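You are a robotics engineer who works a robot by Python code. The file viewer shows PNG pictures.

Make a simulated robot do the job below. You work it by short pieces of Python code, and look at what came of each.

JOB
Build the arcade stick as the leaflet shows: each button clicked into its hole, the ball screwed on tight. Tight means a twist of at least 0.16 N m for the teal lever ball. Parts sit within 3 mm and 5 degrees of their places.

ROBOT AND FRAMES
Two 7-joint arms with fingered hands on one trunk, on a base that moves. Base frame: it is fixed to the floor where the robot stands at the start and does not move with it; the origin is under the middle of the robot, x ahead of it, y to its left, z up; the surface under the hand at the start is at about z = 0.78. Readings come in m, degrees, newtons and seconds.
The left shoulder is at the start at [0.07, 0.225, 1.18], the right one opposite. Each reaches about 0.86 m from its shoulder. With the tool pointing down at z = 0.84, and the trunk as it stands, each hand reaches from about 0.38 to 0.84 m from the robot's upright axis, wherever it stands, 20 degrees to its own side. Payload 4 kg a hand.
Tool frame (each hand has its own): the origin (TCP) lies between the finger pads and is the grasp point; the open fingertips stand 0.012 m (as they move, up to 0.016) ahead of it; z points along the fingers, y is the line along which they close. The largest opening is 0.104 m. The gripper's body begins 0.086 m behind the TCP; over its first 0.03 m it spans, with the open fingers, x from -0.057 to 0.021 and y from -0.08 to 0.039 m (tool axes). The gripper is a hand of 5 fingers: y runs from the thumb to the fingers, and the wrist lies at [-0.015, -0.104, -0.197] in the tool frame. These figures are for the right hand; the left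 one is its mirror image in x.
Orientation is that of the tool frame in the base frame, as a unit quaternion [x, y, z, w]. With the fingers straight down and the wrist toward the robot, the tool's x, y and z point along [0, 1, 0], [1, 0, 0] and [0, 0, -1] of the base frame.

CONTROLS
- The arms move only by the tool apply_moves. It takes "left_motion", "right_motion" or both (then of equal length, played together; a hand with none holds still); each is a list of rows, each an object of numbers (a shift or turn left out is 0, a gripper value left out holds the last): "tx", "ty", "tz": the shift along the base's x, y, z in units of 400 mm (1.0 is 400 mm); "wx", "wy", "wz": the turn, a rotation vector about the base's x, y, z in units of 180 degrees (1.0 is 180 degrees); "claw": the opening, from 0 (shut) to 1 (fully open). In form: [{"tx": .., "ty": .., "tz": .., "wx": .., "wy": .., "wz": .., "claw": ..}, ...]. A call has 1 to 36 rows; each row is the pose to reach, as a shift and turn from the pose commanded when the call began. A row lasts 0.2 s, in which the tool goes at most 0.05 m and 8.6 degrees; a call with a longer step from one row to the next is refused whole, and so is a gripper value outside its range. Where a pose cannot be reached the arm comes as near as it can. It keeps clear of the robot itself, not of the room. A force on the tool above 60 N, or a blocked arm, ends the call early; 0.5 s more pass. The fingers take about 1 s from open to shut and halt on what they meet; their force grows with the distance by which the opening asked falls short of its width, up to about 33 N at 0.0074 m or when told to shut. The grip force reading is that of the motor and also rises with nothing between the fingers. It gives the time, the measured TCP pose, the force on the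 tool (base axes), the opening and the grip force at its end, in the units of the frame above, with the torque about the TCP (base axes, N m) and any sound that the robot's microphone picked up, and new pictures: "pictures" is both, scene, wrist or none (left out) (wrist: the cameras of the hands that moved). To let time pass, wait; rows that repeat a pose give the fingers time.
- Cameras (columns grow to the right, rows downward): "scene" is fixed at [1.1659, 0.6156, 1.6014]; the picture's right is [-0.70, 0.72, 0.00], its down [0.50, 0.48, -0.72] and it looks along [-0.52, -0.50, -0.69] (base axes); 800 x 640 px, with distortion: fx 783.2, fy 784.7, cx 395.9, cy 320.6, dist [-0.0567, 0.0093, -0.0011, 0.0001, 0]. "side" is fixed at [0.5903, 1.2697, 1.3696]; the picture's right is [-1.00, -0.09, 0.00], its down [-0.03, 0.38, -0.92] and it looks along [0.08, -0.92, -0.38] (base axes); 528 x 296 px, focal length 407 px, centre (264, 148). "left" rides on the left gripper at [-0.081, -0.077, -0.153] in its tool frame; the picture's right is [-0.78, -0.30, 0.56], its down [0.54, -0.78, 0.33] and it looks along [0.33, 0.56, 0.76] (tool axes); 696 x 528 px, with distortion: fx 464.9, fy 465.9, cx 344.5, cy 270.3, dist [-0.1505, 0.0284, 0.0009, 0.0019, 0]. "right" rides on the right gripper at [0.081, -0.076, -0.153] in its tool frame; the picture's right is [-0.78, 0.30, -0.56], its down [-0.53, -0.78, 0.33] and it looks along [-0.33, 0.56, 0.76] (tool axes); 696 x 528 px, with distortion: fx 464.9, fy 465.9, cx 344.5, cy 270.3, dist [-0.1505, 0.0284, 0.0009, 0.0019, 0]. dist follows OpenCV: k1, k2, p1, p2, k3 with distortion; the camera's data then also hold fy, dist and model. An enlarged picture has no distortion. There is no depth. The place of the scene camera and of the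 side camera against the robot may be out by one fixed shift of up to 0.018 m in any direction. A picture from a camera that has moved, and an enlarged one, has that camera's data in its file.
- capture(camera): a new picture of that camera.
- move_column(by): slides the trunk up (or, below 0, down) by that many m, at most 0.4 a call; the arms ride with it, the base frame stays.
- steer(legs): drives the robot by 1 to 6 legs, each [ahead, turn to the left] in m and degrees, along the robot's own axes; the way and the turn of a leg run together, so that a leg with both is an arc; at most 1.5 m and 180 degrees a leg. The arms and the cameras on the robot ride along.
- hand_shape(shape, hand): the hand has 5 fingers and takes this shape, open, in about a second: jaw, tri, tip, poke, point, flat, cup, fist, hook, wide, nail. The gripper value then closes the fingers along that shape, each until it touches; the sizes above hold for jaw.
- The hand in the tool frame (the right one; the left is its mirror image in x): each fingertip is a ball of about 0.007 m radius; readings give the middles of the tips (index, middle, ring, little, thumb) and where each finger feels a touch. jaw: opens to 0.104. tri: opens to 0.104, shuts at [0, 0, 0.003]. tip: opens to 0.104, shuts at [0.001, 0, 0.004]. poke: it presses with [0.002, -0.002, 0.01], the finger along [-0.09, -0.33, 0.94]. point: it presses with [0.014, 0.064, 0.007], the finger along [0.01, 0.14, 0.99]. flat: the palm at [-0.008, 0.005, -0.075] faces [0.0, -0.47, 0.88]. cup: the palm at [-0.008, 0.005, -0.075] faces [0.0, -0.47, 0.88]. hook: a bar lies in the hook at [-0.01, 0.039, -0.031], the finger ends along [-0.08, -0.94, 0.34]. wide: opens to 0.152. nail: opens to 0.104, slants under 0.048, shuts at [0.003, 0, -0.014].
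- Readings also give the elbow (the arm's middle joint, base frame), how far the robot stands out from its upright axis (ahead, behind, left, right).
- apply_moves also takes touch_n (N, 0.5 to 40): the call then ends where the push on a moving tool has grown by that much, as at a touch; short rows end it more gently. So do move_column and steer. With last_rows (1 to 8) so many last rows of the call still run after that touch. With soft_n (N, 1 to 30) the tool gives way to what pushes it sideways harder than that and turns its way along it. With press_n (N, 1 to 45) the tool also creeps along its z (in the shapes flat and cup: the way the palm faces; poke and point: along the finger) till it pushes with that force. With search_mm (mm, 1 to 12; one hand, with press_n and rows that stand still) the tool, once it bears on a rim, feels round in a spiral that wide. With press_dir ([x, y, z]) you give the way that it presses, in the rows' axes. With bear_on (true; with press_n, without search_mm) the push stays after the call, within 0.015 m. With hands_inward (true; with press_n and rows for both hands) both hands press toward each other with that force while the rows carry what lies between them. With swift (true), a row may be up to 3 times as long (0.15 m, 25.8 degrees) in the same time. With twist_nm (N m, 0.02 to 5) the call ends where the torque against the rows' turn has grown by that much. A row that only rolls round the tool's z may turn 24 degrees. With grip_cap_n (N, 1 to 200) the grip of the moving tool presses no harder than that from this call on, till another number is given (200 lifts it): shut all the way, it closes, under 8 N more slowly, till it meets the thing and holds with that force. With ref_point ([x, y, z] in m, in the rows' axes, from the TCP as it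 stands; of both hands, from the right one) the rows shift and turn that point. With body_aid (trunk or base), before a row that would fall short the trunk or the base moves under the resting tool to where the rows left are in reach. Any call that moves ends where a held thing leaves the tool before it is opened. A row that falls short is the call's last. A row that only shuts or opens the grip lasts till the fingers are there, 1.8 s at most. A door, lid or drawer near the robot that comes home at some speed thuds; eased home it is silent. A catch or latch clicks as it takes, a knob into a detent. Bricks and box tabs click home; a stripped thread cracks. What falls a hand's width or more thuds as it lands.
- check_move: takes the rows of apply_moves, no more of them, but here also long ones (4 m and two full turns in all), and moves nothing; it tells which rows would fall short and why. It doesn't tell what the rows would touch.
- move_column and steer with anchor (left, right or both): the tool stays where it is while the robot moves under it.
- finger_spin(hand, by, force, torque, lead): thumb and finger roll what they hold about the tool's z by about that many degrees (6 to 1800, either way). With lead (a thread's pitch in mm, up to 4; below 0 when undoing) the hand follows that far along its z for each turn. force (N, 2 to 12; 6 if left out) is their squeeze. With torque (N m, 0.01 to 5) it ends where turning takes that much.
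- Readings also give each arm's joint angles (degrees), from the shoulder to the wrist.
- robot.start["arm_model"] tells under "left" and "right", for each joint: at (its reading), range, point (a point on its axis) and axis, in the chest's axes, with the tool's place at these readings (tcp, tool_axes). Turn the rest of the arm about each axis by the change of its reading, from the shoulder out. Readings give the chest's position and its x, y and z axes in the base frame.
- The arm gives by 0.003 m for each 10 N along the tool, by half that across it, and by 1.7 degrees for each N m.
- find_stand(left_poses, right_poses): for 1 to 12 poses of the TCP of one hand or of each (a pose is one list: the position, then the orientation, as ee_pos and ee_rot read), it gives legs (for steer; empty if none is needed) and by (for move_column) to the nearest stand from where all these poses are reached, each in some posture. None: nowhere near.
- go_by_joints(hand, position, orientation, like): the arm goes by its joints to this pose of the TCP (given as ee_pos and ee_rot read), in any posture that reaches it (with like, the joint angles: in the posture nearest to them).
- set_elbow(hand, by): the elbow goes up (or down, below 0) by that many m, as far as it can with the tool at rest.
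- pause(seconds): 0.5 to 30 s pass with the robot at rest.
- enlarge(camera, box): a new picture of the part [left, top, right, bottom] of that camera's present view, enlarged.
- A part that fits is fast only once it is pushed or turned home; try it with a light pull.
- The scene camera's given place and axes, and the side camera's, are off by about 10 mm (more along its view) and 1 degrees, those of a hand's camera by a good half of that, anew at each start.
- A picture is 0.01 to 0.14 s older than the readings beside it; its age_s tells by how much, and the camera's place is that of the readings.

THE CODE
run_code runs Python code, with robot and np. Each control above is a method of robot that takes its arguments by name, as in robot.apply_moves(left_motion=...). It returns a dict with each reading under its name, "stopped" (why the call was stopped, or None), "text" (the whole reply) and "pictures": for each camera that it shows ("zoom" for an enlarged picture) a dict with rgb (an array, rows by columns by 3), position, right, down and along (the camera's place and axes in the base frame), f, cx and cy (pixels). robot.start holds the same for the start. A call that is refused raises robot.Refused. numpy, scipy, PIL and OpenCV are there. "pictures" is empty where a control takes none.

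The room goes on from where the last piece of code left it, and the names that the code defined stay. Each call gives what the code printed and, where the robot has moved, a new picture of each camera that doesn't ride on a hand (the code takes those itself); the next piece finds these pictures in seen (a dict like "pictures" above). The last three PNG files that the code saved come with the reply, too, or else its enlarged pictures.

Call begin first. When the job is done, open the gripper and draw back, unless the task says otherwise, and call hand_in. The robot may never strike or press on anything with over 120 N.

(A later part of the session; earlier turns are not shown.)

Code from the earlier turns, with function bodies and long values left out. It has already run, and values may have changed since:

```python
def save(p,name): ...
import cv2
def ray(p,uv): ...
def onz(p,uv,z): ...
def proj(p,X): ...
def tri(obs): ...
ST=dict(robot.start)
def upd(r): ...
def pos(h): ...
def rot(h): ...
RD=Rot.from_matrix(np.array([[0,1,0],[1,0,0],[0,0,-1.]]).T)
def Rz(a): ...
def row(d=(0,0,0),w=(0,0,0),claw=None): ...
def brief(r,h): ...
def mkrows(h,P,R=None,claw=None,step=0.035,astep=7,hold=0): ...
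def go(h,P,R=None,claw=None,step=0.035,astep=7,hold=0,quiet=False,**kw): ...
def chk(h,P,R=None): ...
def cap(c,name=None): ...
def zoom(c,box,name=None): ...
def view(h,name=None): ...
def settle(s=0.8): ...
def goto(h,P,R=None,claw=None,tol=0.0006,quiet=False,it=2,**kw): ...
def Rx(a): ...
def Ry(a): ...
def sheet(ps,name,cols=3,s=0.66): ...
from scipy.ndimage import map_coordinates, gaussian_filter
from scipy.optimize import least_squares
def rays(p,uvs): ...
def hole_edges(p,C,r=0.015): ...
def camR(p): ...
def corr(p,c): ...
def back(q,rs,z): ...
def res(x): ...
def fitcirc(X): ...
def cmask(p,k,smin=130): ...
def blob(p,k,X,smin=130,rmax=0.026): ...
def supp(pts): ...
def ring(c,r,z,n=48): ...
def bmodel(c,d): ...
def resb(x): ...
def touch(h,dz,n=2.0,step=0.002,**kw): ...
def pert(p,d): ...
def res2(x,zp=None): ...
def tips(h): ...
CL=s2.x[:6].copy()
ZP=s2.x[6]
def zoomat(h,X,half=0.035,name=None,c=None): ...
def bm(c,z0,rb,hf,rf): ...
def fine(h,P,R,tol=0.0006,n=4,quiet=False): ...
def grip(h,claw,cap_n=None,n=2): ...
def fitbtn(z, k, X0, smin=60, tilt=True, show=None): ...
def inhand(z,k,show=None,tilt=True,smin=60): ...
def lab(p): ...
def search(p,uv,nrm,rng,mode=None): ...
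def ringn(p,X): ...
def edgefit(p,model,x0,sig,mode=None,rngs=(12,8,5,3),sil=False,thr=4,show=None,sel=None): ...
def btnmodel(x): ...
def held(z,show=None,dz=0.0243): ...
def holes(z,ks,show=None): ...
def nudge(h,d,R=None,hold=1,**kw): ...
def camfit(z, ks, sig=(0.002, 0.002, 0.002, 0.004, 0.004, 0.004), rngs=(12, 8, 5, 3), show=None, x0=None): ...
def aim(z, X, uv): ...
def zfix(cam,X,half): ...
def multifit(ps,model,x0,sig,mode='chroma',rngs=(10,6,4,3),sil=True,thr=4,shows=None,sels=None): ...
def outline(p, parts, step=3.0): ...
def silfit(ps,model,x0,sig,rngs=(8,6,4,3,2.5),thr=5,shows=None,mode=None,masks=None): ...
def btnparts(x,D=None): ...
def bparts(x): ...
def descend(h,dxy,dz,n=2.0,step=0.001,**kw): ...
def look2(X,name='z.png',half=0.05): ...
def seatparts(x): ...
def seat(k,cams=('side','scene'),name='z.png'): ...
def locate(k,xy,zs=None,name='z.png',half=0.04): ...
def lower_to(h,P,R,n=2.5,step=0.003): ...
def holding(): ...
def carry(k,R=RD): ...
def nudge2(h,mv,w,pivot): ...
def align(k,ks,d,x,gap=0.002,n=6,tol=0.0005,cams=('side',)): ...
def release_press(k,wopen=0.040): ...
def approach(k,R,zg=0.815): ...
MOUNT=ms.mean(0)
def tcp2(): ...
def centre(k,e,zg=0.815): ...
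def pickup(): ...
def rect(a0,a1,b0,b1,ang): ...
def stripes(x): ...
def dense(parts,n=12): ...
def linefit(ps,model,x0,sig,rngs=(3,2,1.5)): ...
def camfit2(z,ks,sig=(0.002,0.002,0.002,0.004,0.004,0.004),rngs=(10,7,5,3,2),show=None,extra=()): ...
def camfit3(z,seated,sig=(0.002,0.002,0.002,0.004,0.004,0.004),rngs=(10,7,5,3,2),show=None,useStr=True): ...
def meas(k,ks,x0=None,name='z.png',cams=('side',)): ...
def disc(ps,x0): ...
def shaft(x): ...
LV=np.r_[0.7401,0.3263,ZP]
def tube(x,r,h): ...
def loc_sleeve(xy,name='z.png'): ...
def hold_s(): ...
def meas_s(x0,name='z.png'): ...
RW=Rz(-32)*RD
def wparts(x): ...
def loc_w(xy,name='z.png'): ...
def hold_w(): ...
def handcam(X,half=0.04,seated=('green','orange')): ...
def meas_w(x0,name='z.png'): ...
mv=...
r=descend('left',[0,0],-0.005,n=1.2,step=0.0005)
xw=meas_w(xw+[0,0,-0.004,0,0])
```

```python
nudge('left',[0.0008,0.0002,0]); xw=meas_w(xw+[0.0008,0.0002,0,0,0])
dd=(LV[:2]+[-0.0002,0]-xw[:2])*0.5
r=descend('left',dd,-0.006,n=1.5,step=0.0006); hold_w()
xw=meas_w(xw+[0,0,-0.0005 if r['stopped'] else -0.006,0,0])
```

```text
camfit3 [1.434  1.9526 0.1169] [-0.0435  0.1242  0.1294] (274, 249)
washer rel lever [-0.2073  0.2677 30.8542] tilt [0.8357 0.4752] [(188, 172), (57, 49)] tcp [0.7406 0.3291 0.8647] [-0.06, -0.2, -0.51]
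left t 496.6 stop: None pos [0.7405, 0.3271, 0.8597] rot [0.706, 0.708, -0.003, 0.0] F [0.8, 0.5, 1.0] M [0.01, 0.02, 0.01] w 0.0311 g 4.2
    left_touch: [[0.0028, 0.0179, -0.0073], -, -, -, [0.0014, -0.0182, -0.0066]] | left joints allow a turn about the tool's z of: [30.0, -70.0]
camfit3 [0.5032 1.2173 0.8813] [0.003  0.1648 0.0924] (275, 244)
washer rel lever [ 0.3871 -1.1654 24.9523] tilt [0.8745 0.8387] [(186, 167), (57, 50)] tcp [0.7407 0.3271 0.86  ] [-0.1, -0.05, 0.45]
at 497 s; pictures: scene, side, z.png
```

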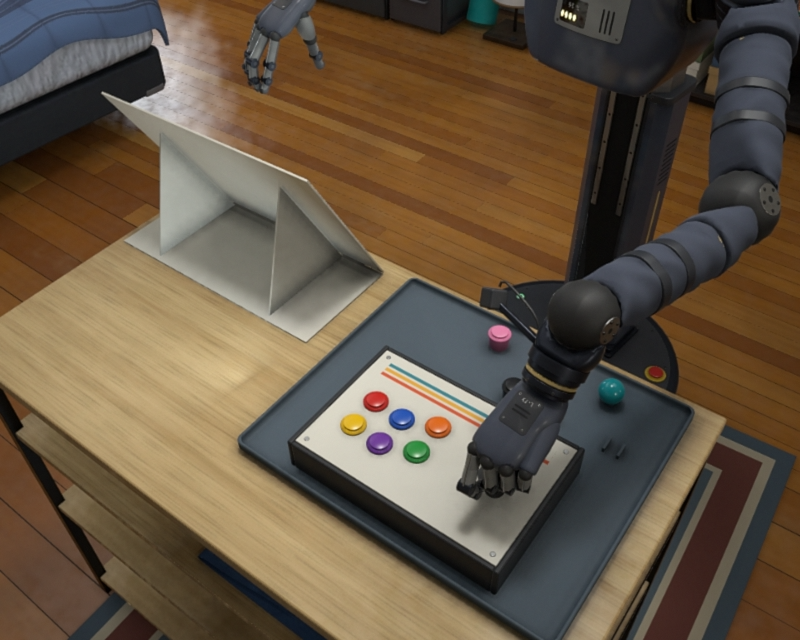

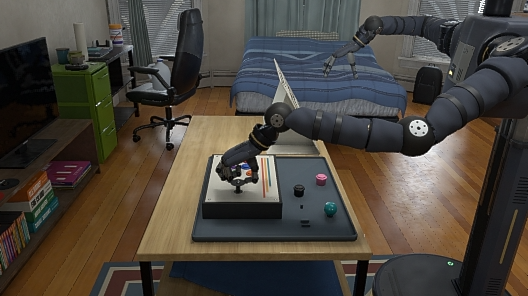

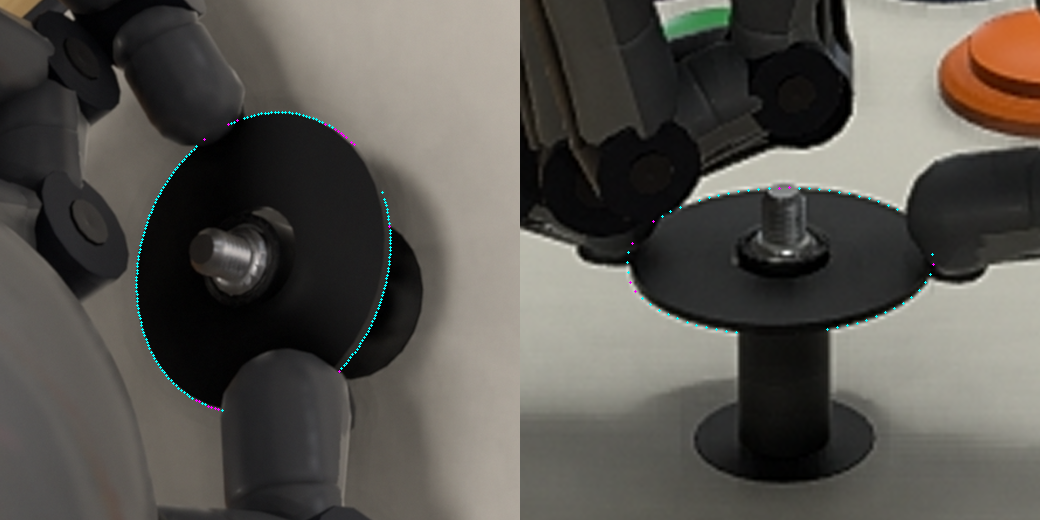

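```python
r=descend('left',[-0.0003,0.0007],-0.022,n=1.8,step=0.001); print(ST['left_mean force'],ST['left_width'],pos('left'))
look2(LV+[0,0,0.015],half=0.04);
```

```text
left t 502.0 stop: None pos [0.7416, 0.3308, 0.8383] rot [0.706, 0.708, -0.003, 0.0] F [-0.2, -0.1, 1.3] M [-0.02, 0.02, 0.05] w 0.0311 g 4.6
    left_touch: [[0.0028, 0.0189, -0.0073], [0.0022, -0.0016, -0.0377], -, -, [0.0015, -0.0197, -0.0067]] | left joints allow a turn about the tool's z of: [30.0, -70.0]
[-0.18, -0.03, 0.43] 0.0311 [0.7416 0.3307 0.8383]
at 503 s; pictures: scene, side, z.png
```

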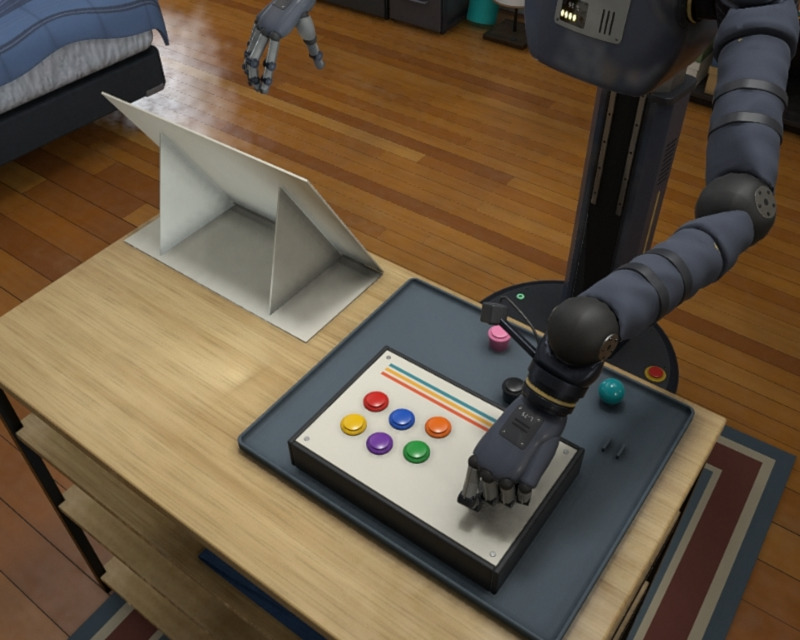

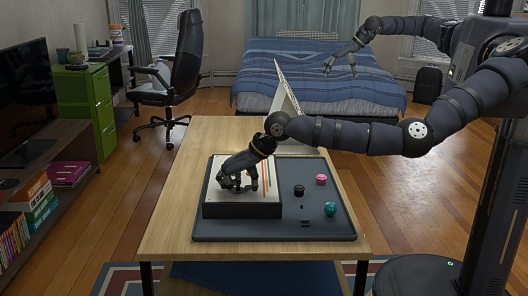

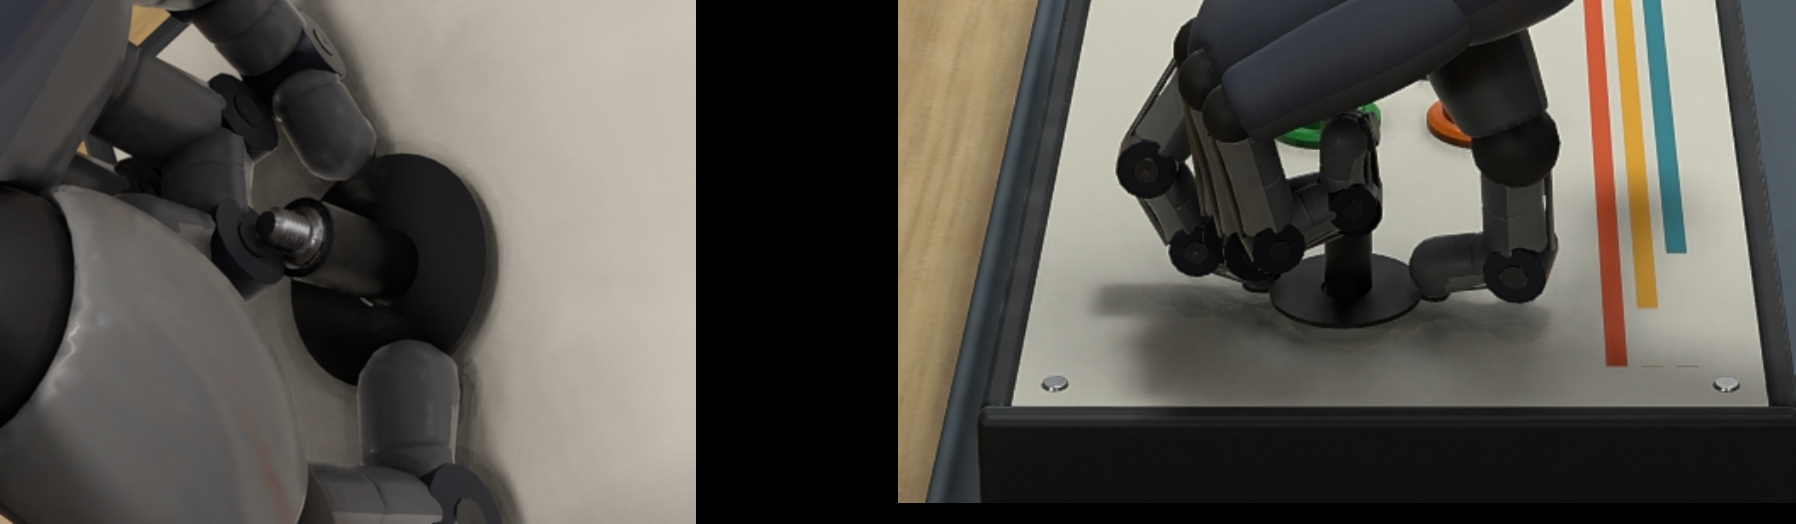

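```python
nudge('left',[0,0,0.002])
r=grip('left',0.047/0.104,10,n=2)
nudge('left',[0,0.003,0.012])
go('left',pos('left')+[0,0.004,0.075],None,step=0.01,quiet=True); settle(0.5)
look2(LV+[0,0,0.015],half=0.04);
```

```text
left t 505.3 stop: None pos [0.7411, 0.3302, 0.8403] rot [0.706, 0.708, -0.003, 0.001] F [-0.3, 1.1, -0.1] M [-0.02, 0.02, 0.02] w 0.0469 g 0.0
    left_mean force: [-0.14, 0.59, 0.48] | left_touch: [-, [0.0038, 0.0007, -0.0288], -, -, -] | right_mean force: [0.11, -0.05, 0.21] | left joints allow a turn about the tool's z of: [30.0, -70.0]
[[-0.0006, 0.0312, -0.0141], [0.0087, -0.0029, -0.0452], [0.0256, -0.0075, -0.0553], [0.0364, -0.0088, -0.0625], [-0.0011, -0.0315, -0.0153]]
at 509 s; pictures: scene, side, z.png
```

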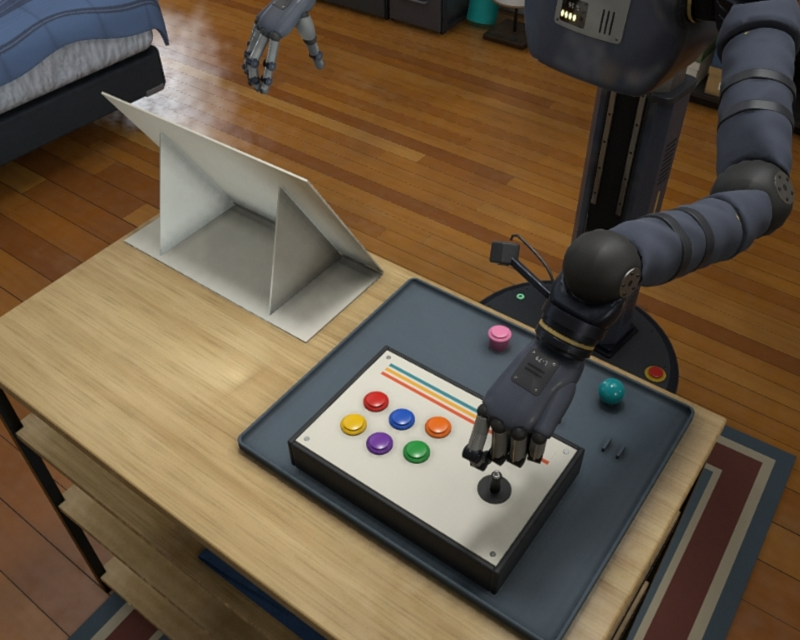

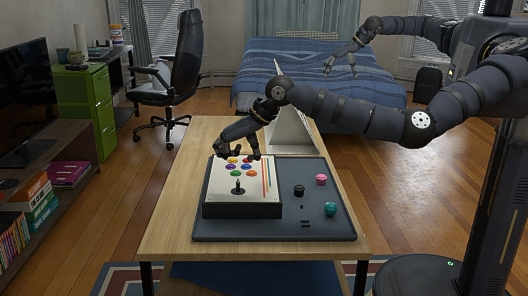

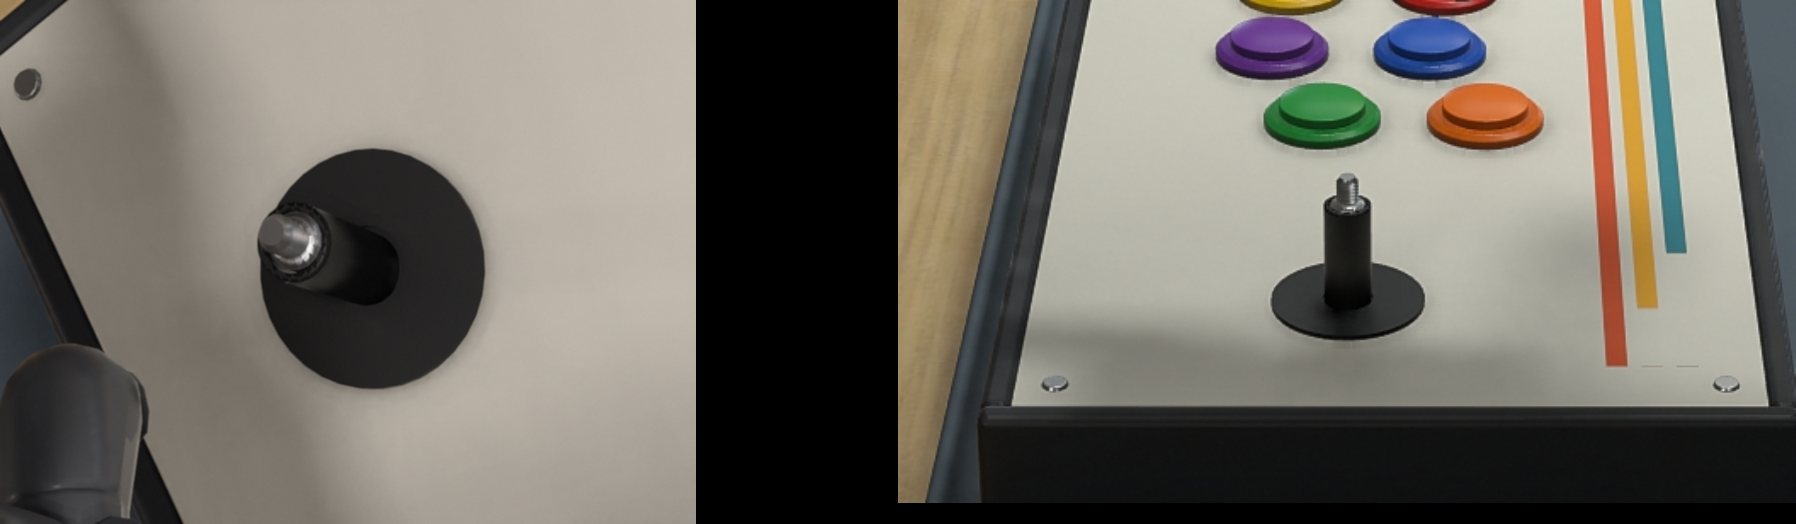

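```python
go('left',[0.70,0.335,0.94],RD,quiet=True)
upd(robot.hand_shape(shape='tri',hand='left'))
go('left',[0.52,0.335,0.93],RD,claw=0.052/0.104,quiet=True)
goto('left',[0.497,0.335,0.875],RD,it=0,step=0.02)
BL=np.array([0.4962,0.3348,0.812])
ii=np.arange(600)+0.5; ph=np.arccos(1-2*ii/600); th=np.pi*(1+5**0.5)*ii
def sph(c,r,p):
    v=c-p['position']; L=np.linalg.norm(v); v=v/L; a=np.cross(v,[0,0,1.]); a/=np.linalg.norm(a); b=np.cross(v,a); t=np.linspace(0,2*np.pi,90,endpoint=False)
    rr=r*np.sqrt(1-(r/L)**2); return c-v*r*r/L+rr*(np.outer(np.cos(t),a)+np.outer(np.sin(t),b))
def ballfit(ps,x0,sig,rngs=(16,10,6,4,3,2.5),shows=None,thr=4):
    x=np.array(x0,float); x0=x.copy(); sig=np.array(sig)
    for rng in rngs:
        D=[]
        for p in ps:
            uv,n=ringn(p,sph(x[:3],x[3],p)); d,st,ok=search(p,uv,n,rng); k=ok&(st>thr); D.append((p,k,(uv+n*d[:,None])[k],n[k]))
        rr=lambda x:[np.sum((proj(p,sph(x[:3],x[3],p))[k]-tg)*n,1) for p,k,tg,n in D]; cs=max(0.6,rng/4)
        x=least_squares(lambda x:np.r_[(lambda e:np.sign(e)*cs*np.sqrt(np.log1p((e/cs)**2))/1.2)(np.concatenate(rr(x))),(x-x0)/sig],x,x_scale=sig).x
    es=rr(x)
    if shows is not None:
        for (p,k,tg,n),e in zip(D,es):
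            uv=proj(p,sph(x[:3],x[3],p)); c=uv.mean(0); R=np.abs(uv-c).max()*1.7; sc=260/R
            A=np.array([[sc,0,260-sc*c[0]],[0,sc,260-sc*c[1]]]); im=cv2.warpAffine(p['rgb'],A,(520,520),flags=cv2.INTER_CUBIC)
            for a,ee in zip(uv[k]@A[:,:2].T+A[:,2],e): cv2.circle(im,(int(round(a[0])),int(round(a[1]))),1,(255,255,0) if abs(ee)<0.8 else (255,0,255),-1)
            a=proj(p,x[:3]+[0,0,x[3]])[0]@A[:,:2].T+A[:,2]; cv2.circle(im,(int(round(a[0])),int(round(a[1]))),9,(255,0,0),1)
            shows.append(im)
    return x,[(len(e),int((abs(e)<0.8).sum())) for e in es]
z=zoomat('left',BL,0.035); s_=zfix('side',BL,0.03); sh=[]
xb,info=ballfit([z,s_],np.r_[BL,0.0175],[0.004,0.004,0.004,0.001],shows=sh,rngs=(25,16,10,6,4,3)); print(xb,info); sheet(sh,'z.png',cols=2,s=1)
```

```text
left at [0.4967 0.3375 0.8741] err mm [-0.3  2.5 -0.9] ang 0.28 w 0.0518 g 0.1 F [0.22, -0.2, -0.31]
[0.497  0.3343 0.8107 0.0174] [(90, 90), (44, 15)]
at 515 s; pictures: scene, side, z.png
```

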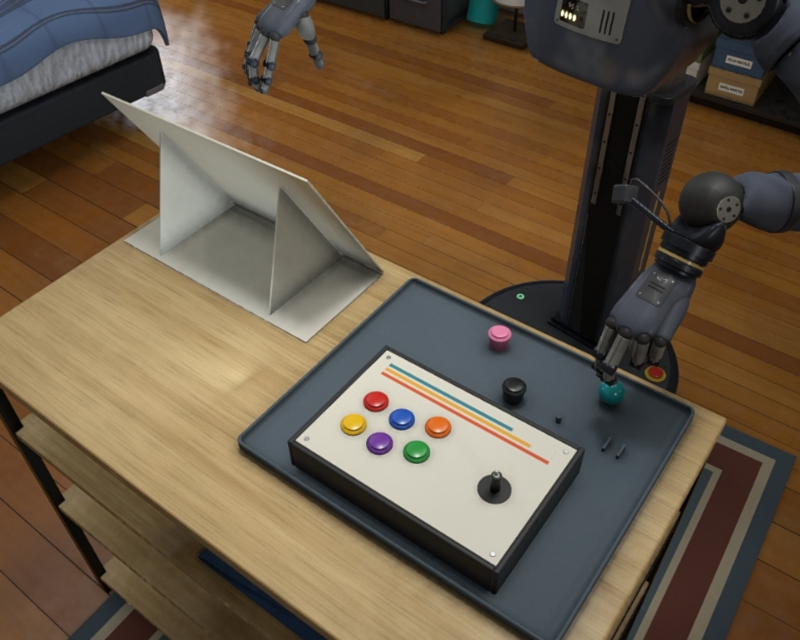

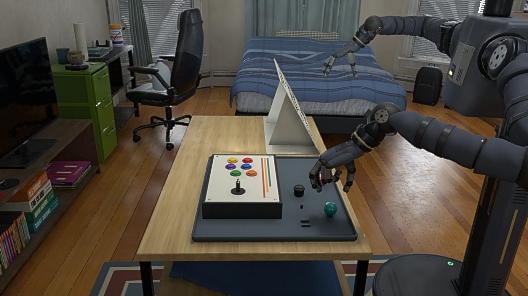

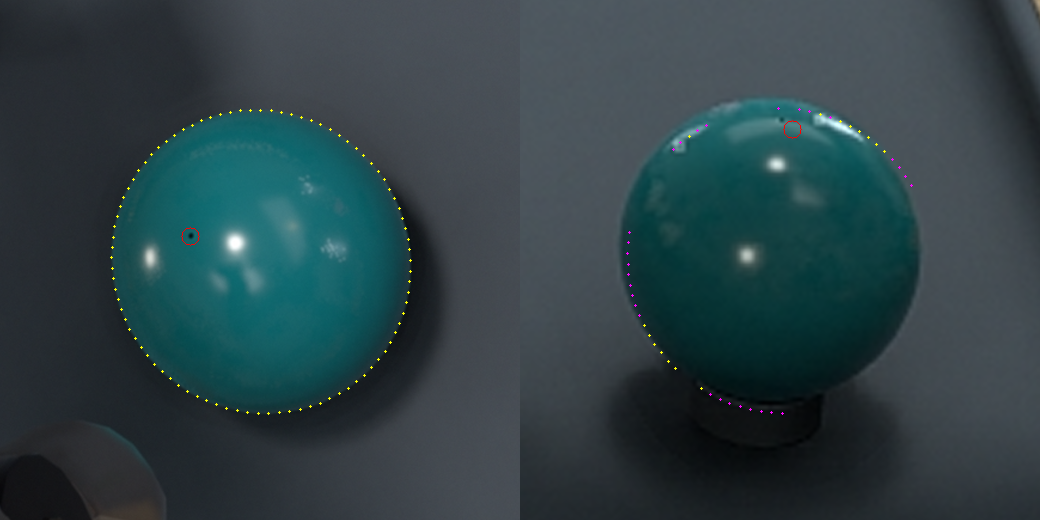

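```python
sh=[]; xs2,info=ballfit([s_],np.r_[0.498,0.3343,0.8125,0.0175],[0.004,0.0001,0.004,0.001],shows=sh,rngs=(10,6,4,3)); print(xs2,info)
RBALL=0.0174
r=lower_to('left',[0.497,0.3343,0.8165],RD,n=2.0)
def loc_ball(x0,name='z.png'):
    z=zoomat('left',x0,0.04); sh=[]
    x,info=ballfit([z],np.r_[x0,RBALL],[0.004,0.004,0.0003,0.0005],shows=sh,rngs=(25,16,10,6,4,3))
    pr=cap('left'); t=np.array(pr['position'])-rot('left').apply(MOUNT)
    e=rot('left').inv().apply(x[:3]-t); print('ball',x,info,'in tool mm',e*1000,'tcp cam',t,'tcp',pos('left')); sheet(sh,name,cols=1,s=1); return x,e
xb,e=loc_ball(np.array([0.497,0.3343,0.813])); s_=zfix('side',BL,0.03); save(s_,'z2.png')
```

```text
[0.4983 0.3343 0.8121 0.0171] [(82, 69)]
at [0.4962 0.3337 0.8163] err [-0.8 -0.6 -0.2] F [-0.49, -0.14, 0.05]
ball [0.4955 0.3352 0.813  0.0172] [(90, 90)] in tool mm [ 0.4481 -1.7271  3.0864] tcp cam [0.4972 0.3347 0.8161] tcp [0.4962 0.3337 0.8163]
at 520 s; pictures: scene, side, z.png, z2.png
```

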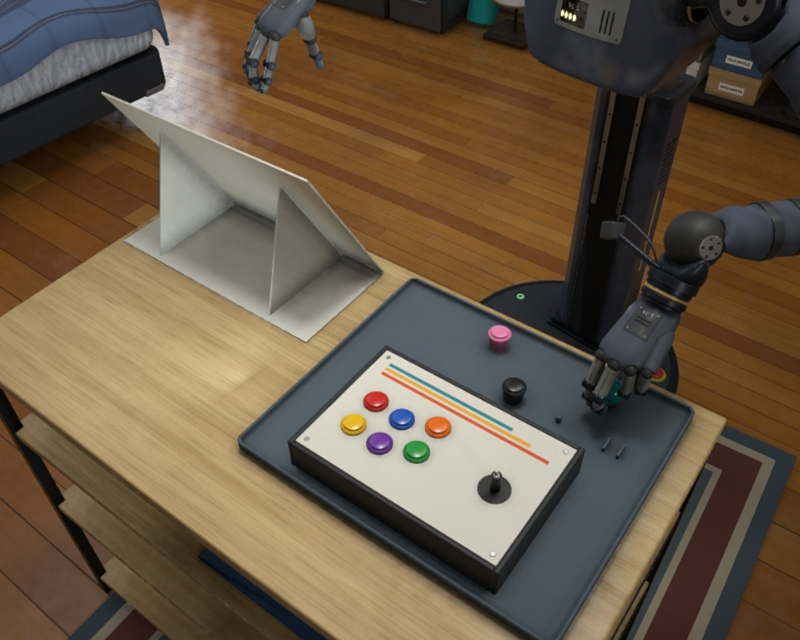

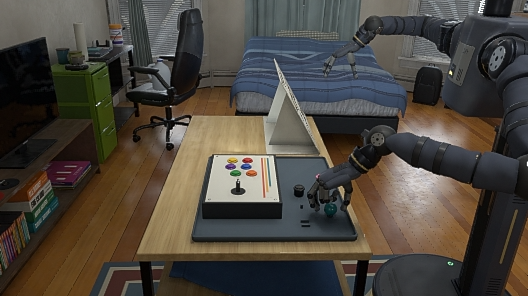

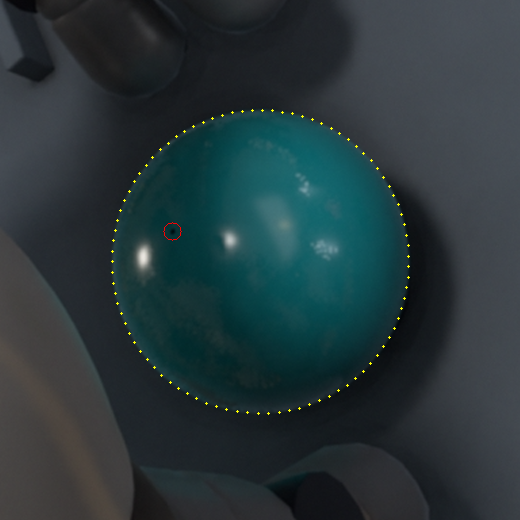

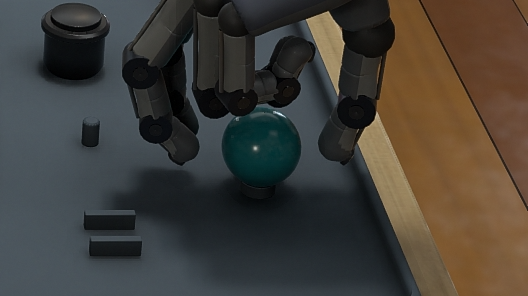

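```python
nudge('left',[-0.002,0.0003,-0.002])
xb,e=loc_ball(np.array([0.4955,0.335,0.8127]))
r=grip('left',0,6,n=4); r=settle(0.6); brief(r,'left')
xb,e=loc_ball(xb[:3]); s_=zfix('side',BL,0.03); save(s_,'z2.png')
```

```text
ball [0.4958 0.3336 0.8127 0.0173] [(89, 89)] in tool mm [-0.5398  1.3662  1.101 ] tcp cam [0.4945 0.3341 0.8138] tcp [0.4945 0.3353 0.8132]
left t 523.4 stop: None pos [0.4949, 0.3339, 0.815] rot [0.705, 0.709, 0.001, 0.0] F [2.0, 0.4, 1.7] M [0.01, -0.01, 0.01] w 0.0275 g 5.6
    left_mean force: [0.7, -0.05, 0.1] | left_touch: [[-0.0057, 0.0153, 0.0039], [0.0074, 0.0163, 0.0031], -, -, [-0.0006, -0.0169, 0.0025]] | right_mean force: [0.18, -0.13, -0.22] | left joints allow a turn about the tool's z of: [200.0, -70.0]
[[-0.0085, 0.0197, 0.0038], [0.009, 0.021, 0.004], [0.0247, -0.0064, -0.0631], [0.0362, -0.0071, -0.0684], [0.0002, -0.0226, 0.0025]]
left t 524.0 stop: None pos [0.4948, 0.334, 0.8148] rot [0.705, 0.709, 0.003, 0.0] F [1.4, -0.3, 0.2] M [0.0, 0.02, -0.02] w 0.0277 g 6.0
    left_mean force: [1.41, 0.0, 0.51] | left_touch: [[-0.0048, 0.0158, 0.0035], [0.007, 0.0154, 0.0038], -, -, [-0.0011, -0.0166, 0.003]] | right_mean force: [-0.2, 0.13, 0.02]
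ball [0.495  0.3335 0.8127 0.0173] [(78, 73)] in tool mm [-1.0535 -0.1749  1.6516] tcp cam [0.4952 0.3346 0.8143] tcp [0.4948 0.334  0.8148]
at 524 s; pictures: scene, side, z.png, z2.png
```

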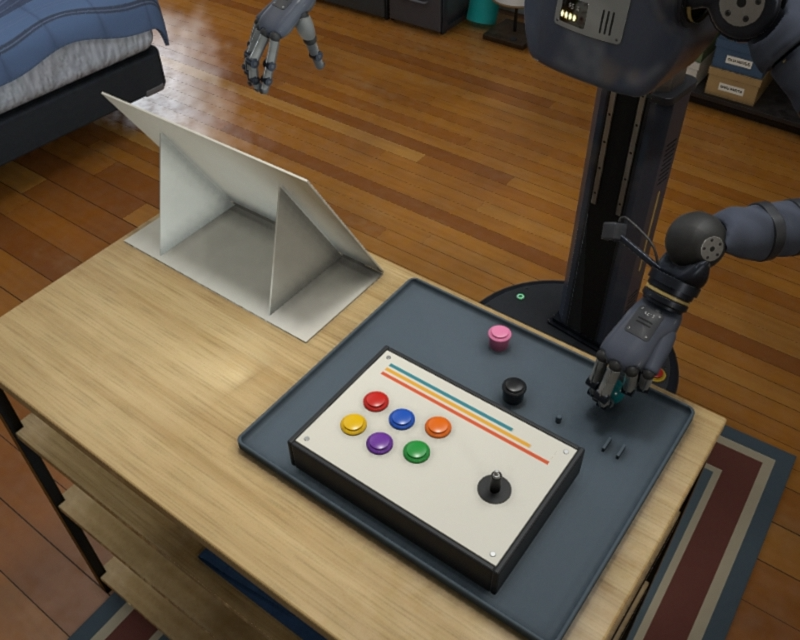

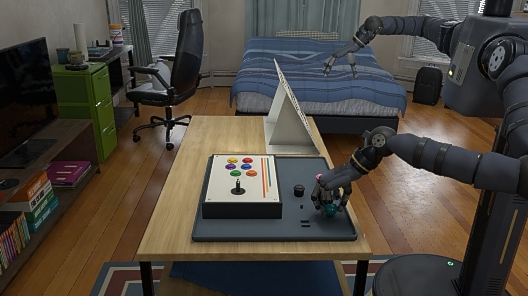

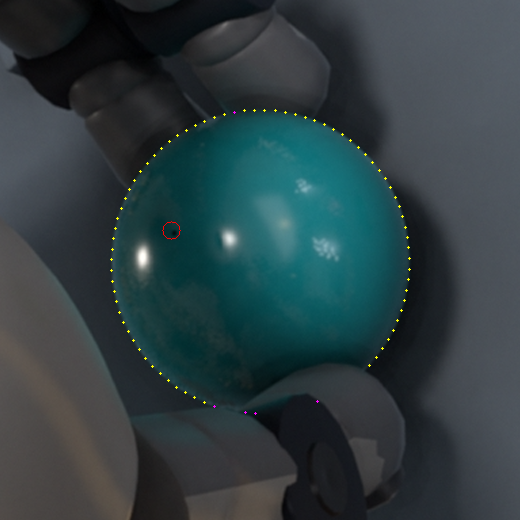

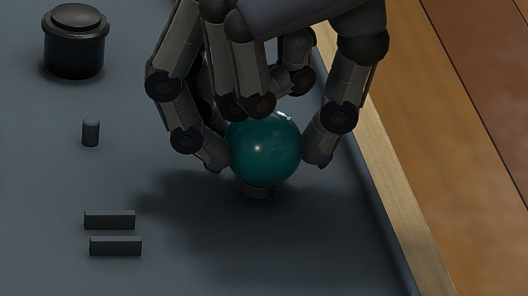

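```python
def hold_b(): assert 0.023<ST['left_width']<0.037 and ST['left_grip_force']>3,(ST['left_width'],ST['left_grip_force'])
nudge('left',[0.0004,0,0]); print(ST['left_mean force'])
r=descend('left',[0,0],0.02,n=4,step=0.0015); hold_b()
xb,e=loc_ball(xb[:3]+[0,0,0.02]); s_=zfix('side',BL+[0,0,0.01],0.03); save(s_,'z2.png')
```

```text
[-0.07, 0.96, 0.44]
left t 528.3 stop: None pos [0.4955, 0.3326, 0.8332] rot [0.705, 0.71, 0.001, 0.002] F [-0.6, 0.5, -0.1] M [-0.02, 0.05, 0.01] w 0.0287 g 6.2
    left_touch: [[-0.005, 0.0155, 0.0036], [0.0082, 0.0153, 0.0043], -, -, [-0.0009, -0.0166, 0.003]] | left joints allow a turn about the tool's z of: [200.0, -70.0]
ball [0.4939 0.3331 0.8327 0.0174] [(78, 73)] in tool mm [ 0.0235 -0.2777  2.3264] tcp cam [0.4942 0.333  0.835 ] tcp [0.4956 0.3327 0.8333]
at 529 s; pictures: scene, side, z.png, z2.png
```

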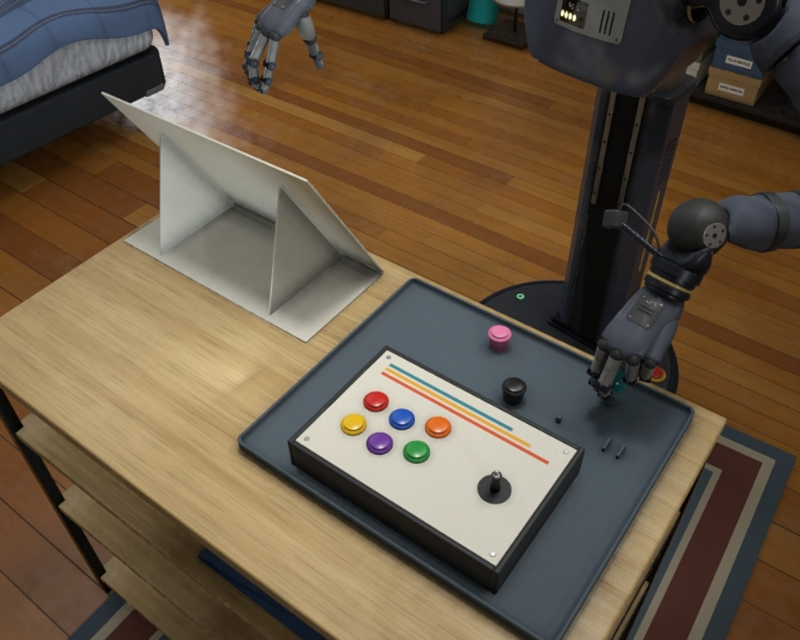

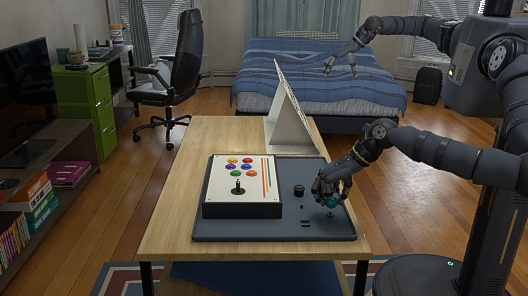

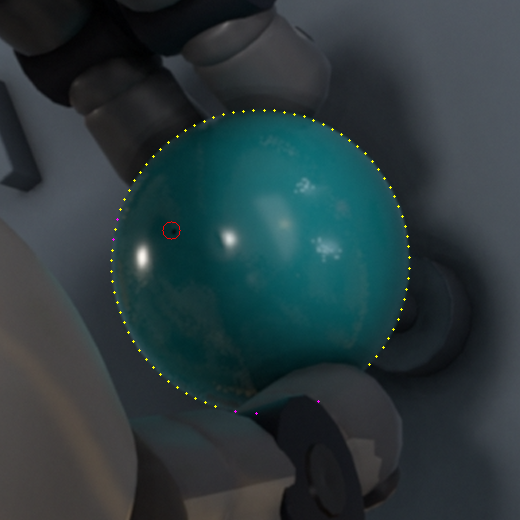

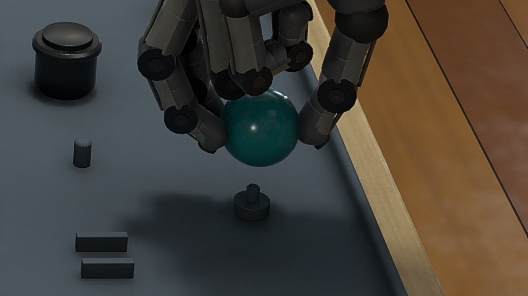

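```python
r=grip('left',0,10,n=2); hold_b()
go('left',[0.50,0.333,0.935],RD,step=0.02,quiet=True); hold_b()
go('left',[LV[0],LV[1]+0.0005,0.935],RD,step=0.025,quiet=True); settle(0.5)
go('left',[LV[0],LV[1]+0.0005,0.904],RD,step=0.008,quiet=True); r=settle(); brief(r,'left'); hold_b()
def pole(z,c,r):
    uv=proj(z,c+[0,0,r])[0]; g=z['rgb'].astype(float)[...,1]; dog=gaussian_filter(g,1.5)/np.maximum(gaussian_filter(g,6),1)
    R=int(0.004*z['f']/np.dot(c-z['position'],z['along'])); u0,v0=int(uv[0])-R,int(uv[1])-R; sub=dog[v0:v0+2*R,u0:u0+2*R]; j=np.unravel_index(sub.argmin(),sub.shape)
    o,d=ray(z,(u0+j[1],v0+j[0])); b=d@(c-o); t=b-np.sqrt(max(0,r*r-(np.sum((c-o)**2)-b*b))); a=(o+d*t-c)/r
    return a,sub.min()
def meas_b(x0,name='z.png'):
    z=handcam(x0,0.035); s_=zfix('side',x0-[0,0,0.01],0.03); sh=[]
    x,info=ballfit([z,s_],np.r_[x0,RBALL],[0.003,0.003,0.003,0.0003],shows=sh)
    a,m=pole(z,x[:3],x[3]); hb=x[:3]-a*0.0162
    print('ball rel lever',(x[:3]-LV)*1000,'r',round(x[3]*1000,2),info,'axis deg',np.degrees(a[:2]),round(m,2),'hole mouth',(hb-LV)*1000,'tcp',pos('left'),ST.get('left_mean force')); sheet(sh,name,cols=2,s=1); return x[:3],a
cb,ab=meas_b(pos('left')-[0,0,0.002])
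```

```text
left t 529.5 stop: None pos [0.4955, 0.3327, 0.8333] rot [0.705, 0.71, 0.002, 0.001] F [-0.3, 0.1, -0.7] M [-0.03, 0.01, -0.01] w 0.0271 g 9.6
    left_mean force: [-0.3, -0.12, -0.58] | left_touch: [[-0.0064, 0.0159, 0.0035], [0.0068, 0.0155, 0.0034], -, -, [-0.0013, -0.0163, 0.0032]] | right_mean force: [-0.14, -0.05, 0.07] | left joints allow a turn about the tool's z of: [200.0, -70.0]
[[-0.009, 0.0193, 0.0045], [0.0097, 0.0199, 0.0042], [0.0251, -0.005, -0.0652], [0.0366, -0.006, -0.0704], [-0.0006, -0.0226, 0.0028]]
left t 536.3 stop: None pos [0.7366, 0.3248, 0.9009] rot [0.705, 0.709, 0.001, 0.0] F [0.4, -0.2, -1.1] M [0.0, 0.0, 0.01] w 0.0279 g 9.7
    left_mean force: [0.03, -0.31, -0.31] | left_touch: [[-0.0058, 0.0165, 0.005], [0.0062, 0.0148, 0.0044], -, -, [-0.0016, -0.017, 0.0034]] | right_mean force: [-0.34, 0.44, -0.07]
camfit3 [ 0.9836 -0.3011  1.3417] [-0.1689 -0.007   0.2219] (279, 257)
ball rel lever [-3.3907 -2.7351 56.5922] r 17.24 [(72, 57), (67, 54)] axis deg [-0.4313 -0.7046] 0.59 hole mouth [-3.2688 -2.5358 40.3939] tcp [0.7366 0.3248 0.9009] [0.03, -0.31, -0.31]
at 536 s; pictures: scene, side, z.png
```

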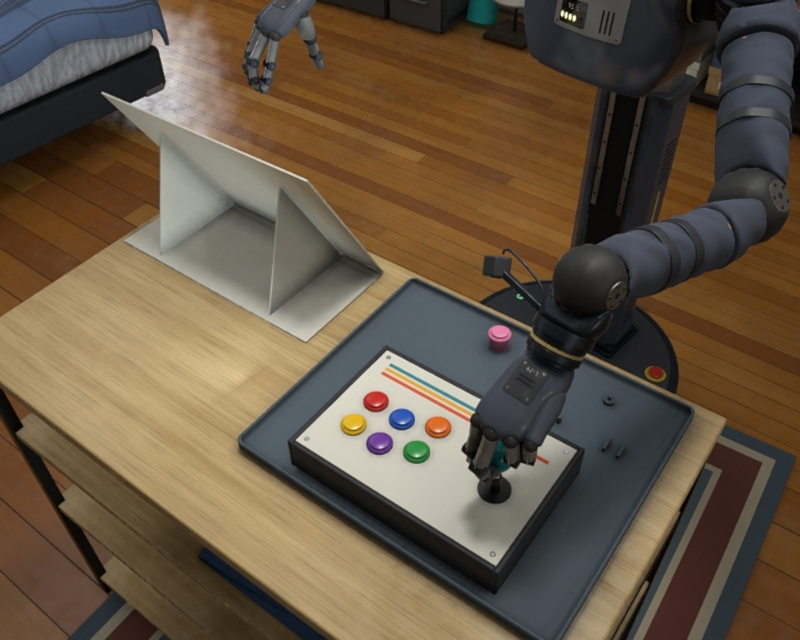

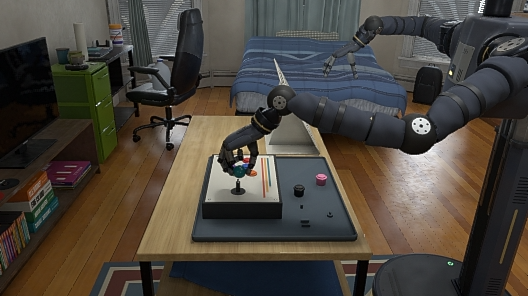

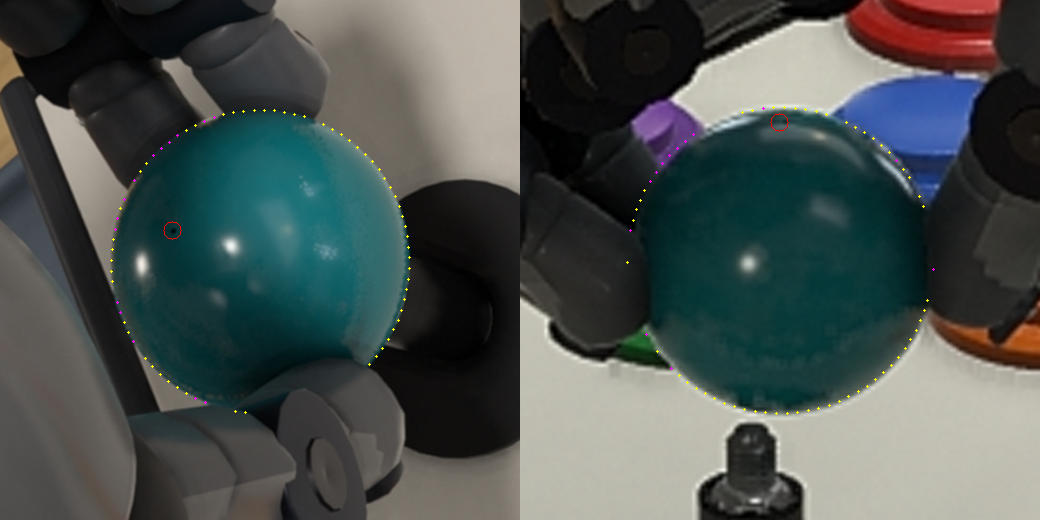

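```python
RBALL=0.01725
hist=[]
for i in range(5):
    hb=cb-ab*0.0162; off=hb[:2]-LV[:2]; hist.append(off.copy())
    est=np.mean(hist[-3:],0) if i>0 else off; est=0.5*est+0.5*off
    if np.linalg.norm(off)<0.0004 and i>0: break
    mv=np.r_[-est,(ZP+0.0387)-hb[2]]; hist=[h_-est for h_ in hist]
    nudge('left',mv); hold_b(); cb,ab=meas_b(cb+mv)
```

```text
camfit3 [0.0988 0.2456 1.2345] [-0.1366  0.0171  0.001 ] (266, 247)
ball rel lever [ 0.8519 -0.0727 54.3168] r 17.27 [(74, 50), (74, 53)] axis deg [ 0.2743 -0.6663] 0.61 hole mouth [ 0.7743  0.1157 38.118 ] tcp [0.7417 0.3272 0.8996] [0.26, -0.32, -0.22]
camfit3 [-0.6548  0.4522  1.2066] [-0.1521  0.0387  0.1038] (272, 261)
ball rel lever [ 0.2547 -0.6115 53.8688] r 17.27 [(72, 58), (75, 43)] axis deg [-0.0549 -0.5741] 0.58 hole mouth [ 0.2702 -0.4492 37.6697] tcp [0.7417 0.3276 0.898 ] [-0.01, 0.23, -0.35]
camfit3 [1.1783 0.1734 1.175 ] [-0.1493  0.0382  0.1146] (277, 252)
ball rel lever [-0.4799  0.394  54.377 ] r 17.28 [(74, 64), (72, 40)] axis deg [-0.6319 -0.3202] 0.59 hole mouth [-0.3012  0.4845 38.1783] tcp [0.7396 0.3289 0.8981] [-0.05, -0.05, -0.22]
camfit3 [-0.5826  0.0769 -0.2032] [-0.1453  0.0584  0.1341] (271, 254)
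ball rel lever [ 0.464  -0.5279 55.1179] r 17.29 [(74, 64), (69, 50)] axis deg [-0.6899 -0.3226] 0.58 hole mouth [ 0.6591 -0.4367 38.9194] tcp [0.7419 0.326  0.8987] [-0.09, -0.01, -0.12]
camfit3 [0.0738 0.8087 0.8004] [-0.1711 -0.0053  0.0764] (267, 248)
ball rel lever [-0.1786  0.2367 54.7985] r 17.28 [(72, 62), (75, 51)] axis deg [-0.8146 -0.5967] 0.59 hole mouth [ 0.0517  0.4055 38.601 ] tcp [0.7411 0.3273 0.8982] [0.01, -0.12, -0.5]
at 541 s; pictures: scene, side, z.png
```

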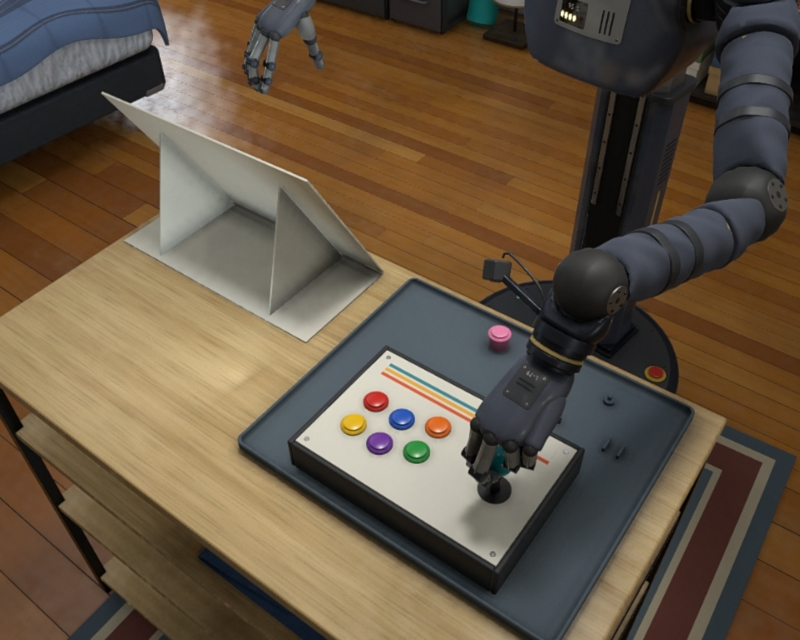

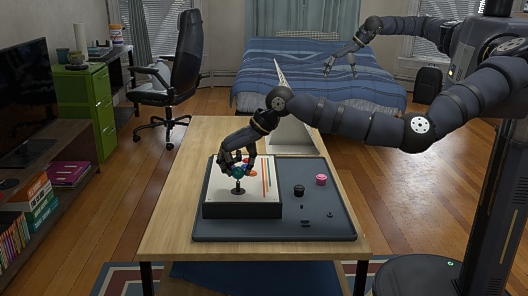

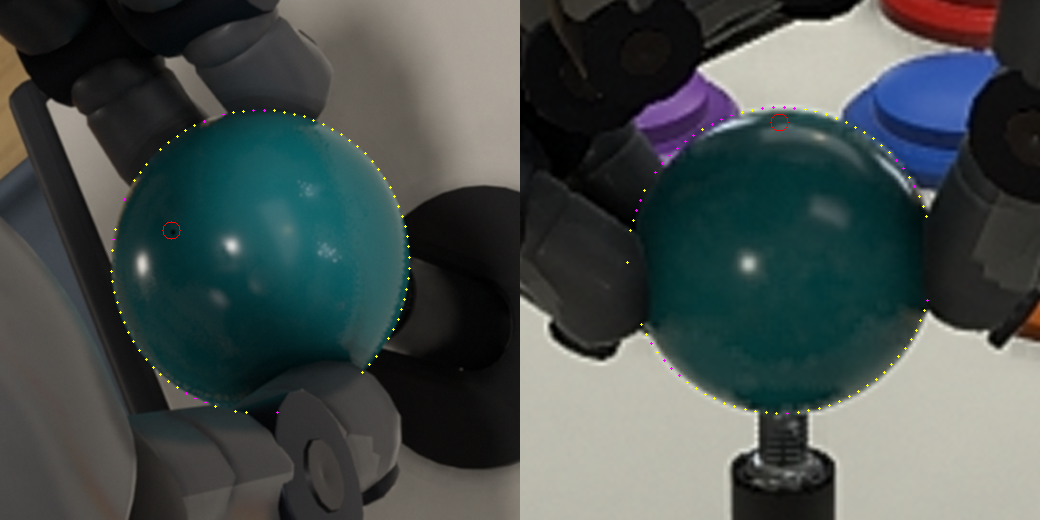

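```python
r=descend('left',[-0.0001,-0.0001],-0.010,n=2.0,step=0.0006); hold_b()
cb,ab=meas_b(cb+[0,0,pos('left')[2]-0.8982])
```

```text
left t 543.7 stop: stopped in row 9 (left hand): the force on the tool changed by as much as was asked; the commanded pose now lies on the row's line, as far along as the tool got pos [0.7396, 0.3279, 0.8945] rot [0.705, 0.709, -0.001, 0.0] F [-1.7, -0.8, -4.0] M [-0.01, 0.04, -0.03] w 0.0273 g 10.5
    left_touch: [[-0.0059, 0.0156, 0.0039], [0.005, 0.0168, 0.0046], -, -, [-0.0005, -0.0165, 0.0027]] | left joints allow a turn about the tool's z of: [40.0, -70.0] | stopped in row 9 (left hand): the force on the tool changed by as much as was asked; the commanded pose now lies on the row's line, as far along as the tool got
camfit3 [-0.0743  0.9591  1.1325] [-0.1324  0.0135  0.149 ] (272, 253)
ball rel lever [ 0.3301  0.0073 53.9182] r 17.26 [(72, 55), (76, 51)] axis deg [-0.6781  0.1578] 0.61 hole mouth [ 0.5218 -0.0373 37.7194] tcp [0.7405 0.3269 0.8982] [0.4, 0.36, -0.34]
at 544 s; pictures: scene, side, z.png
```

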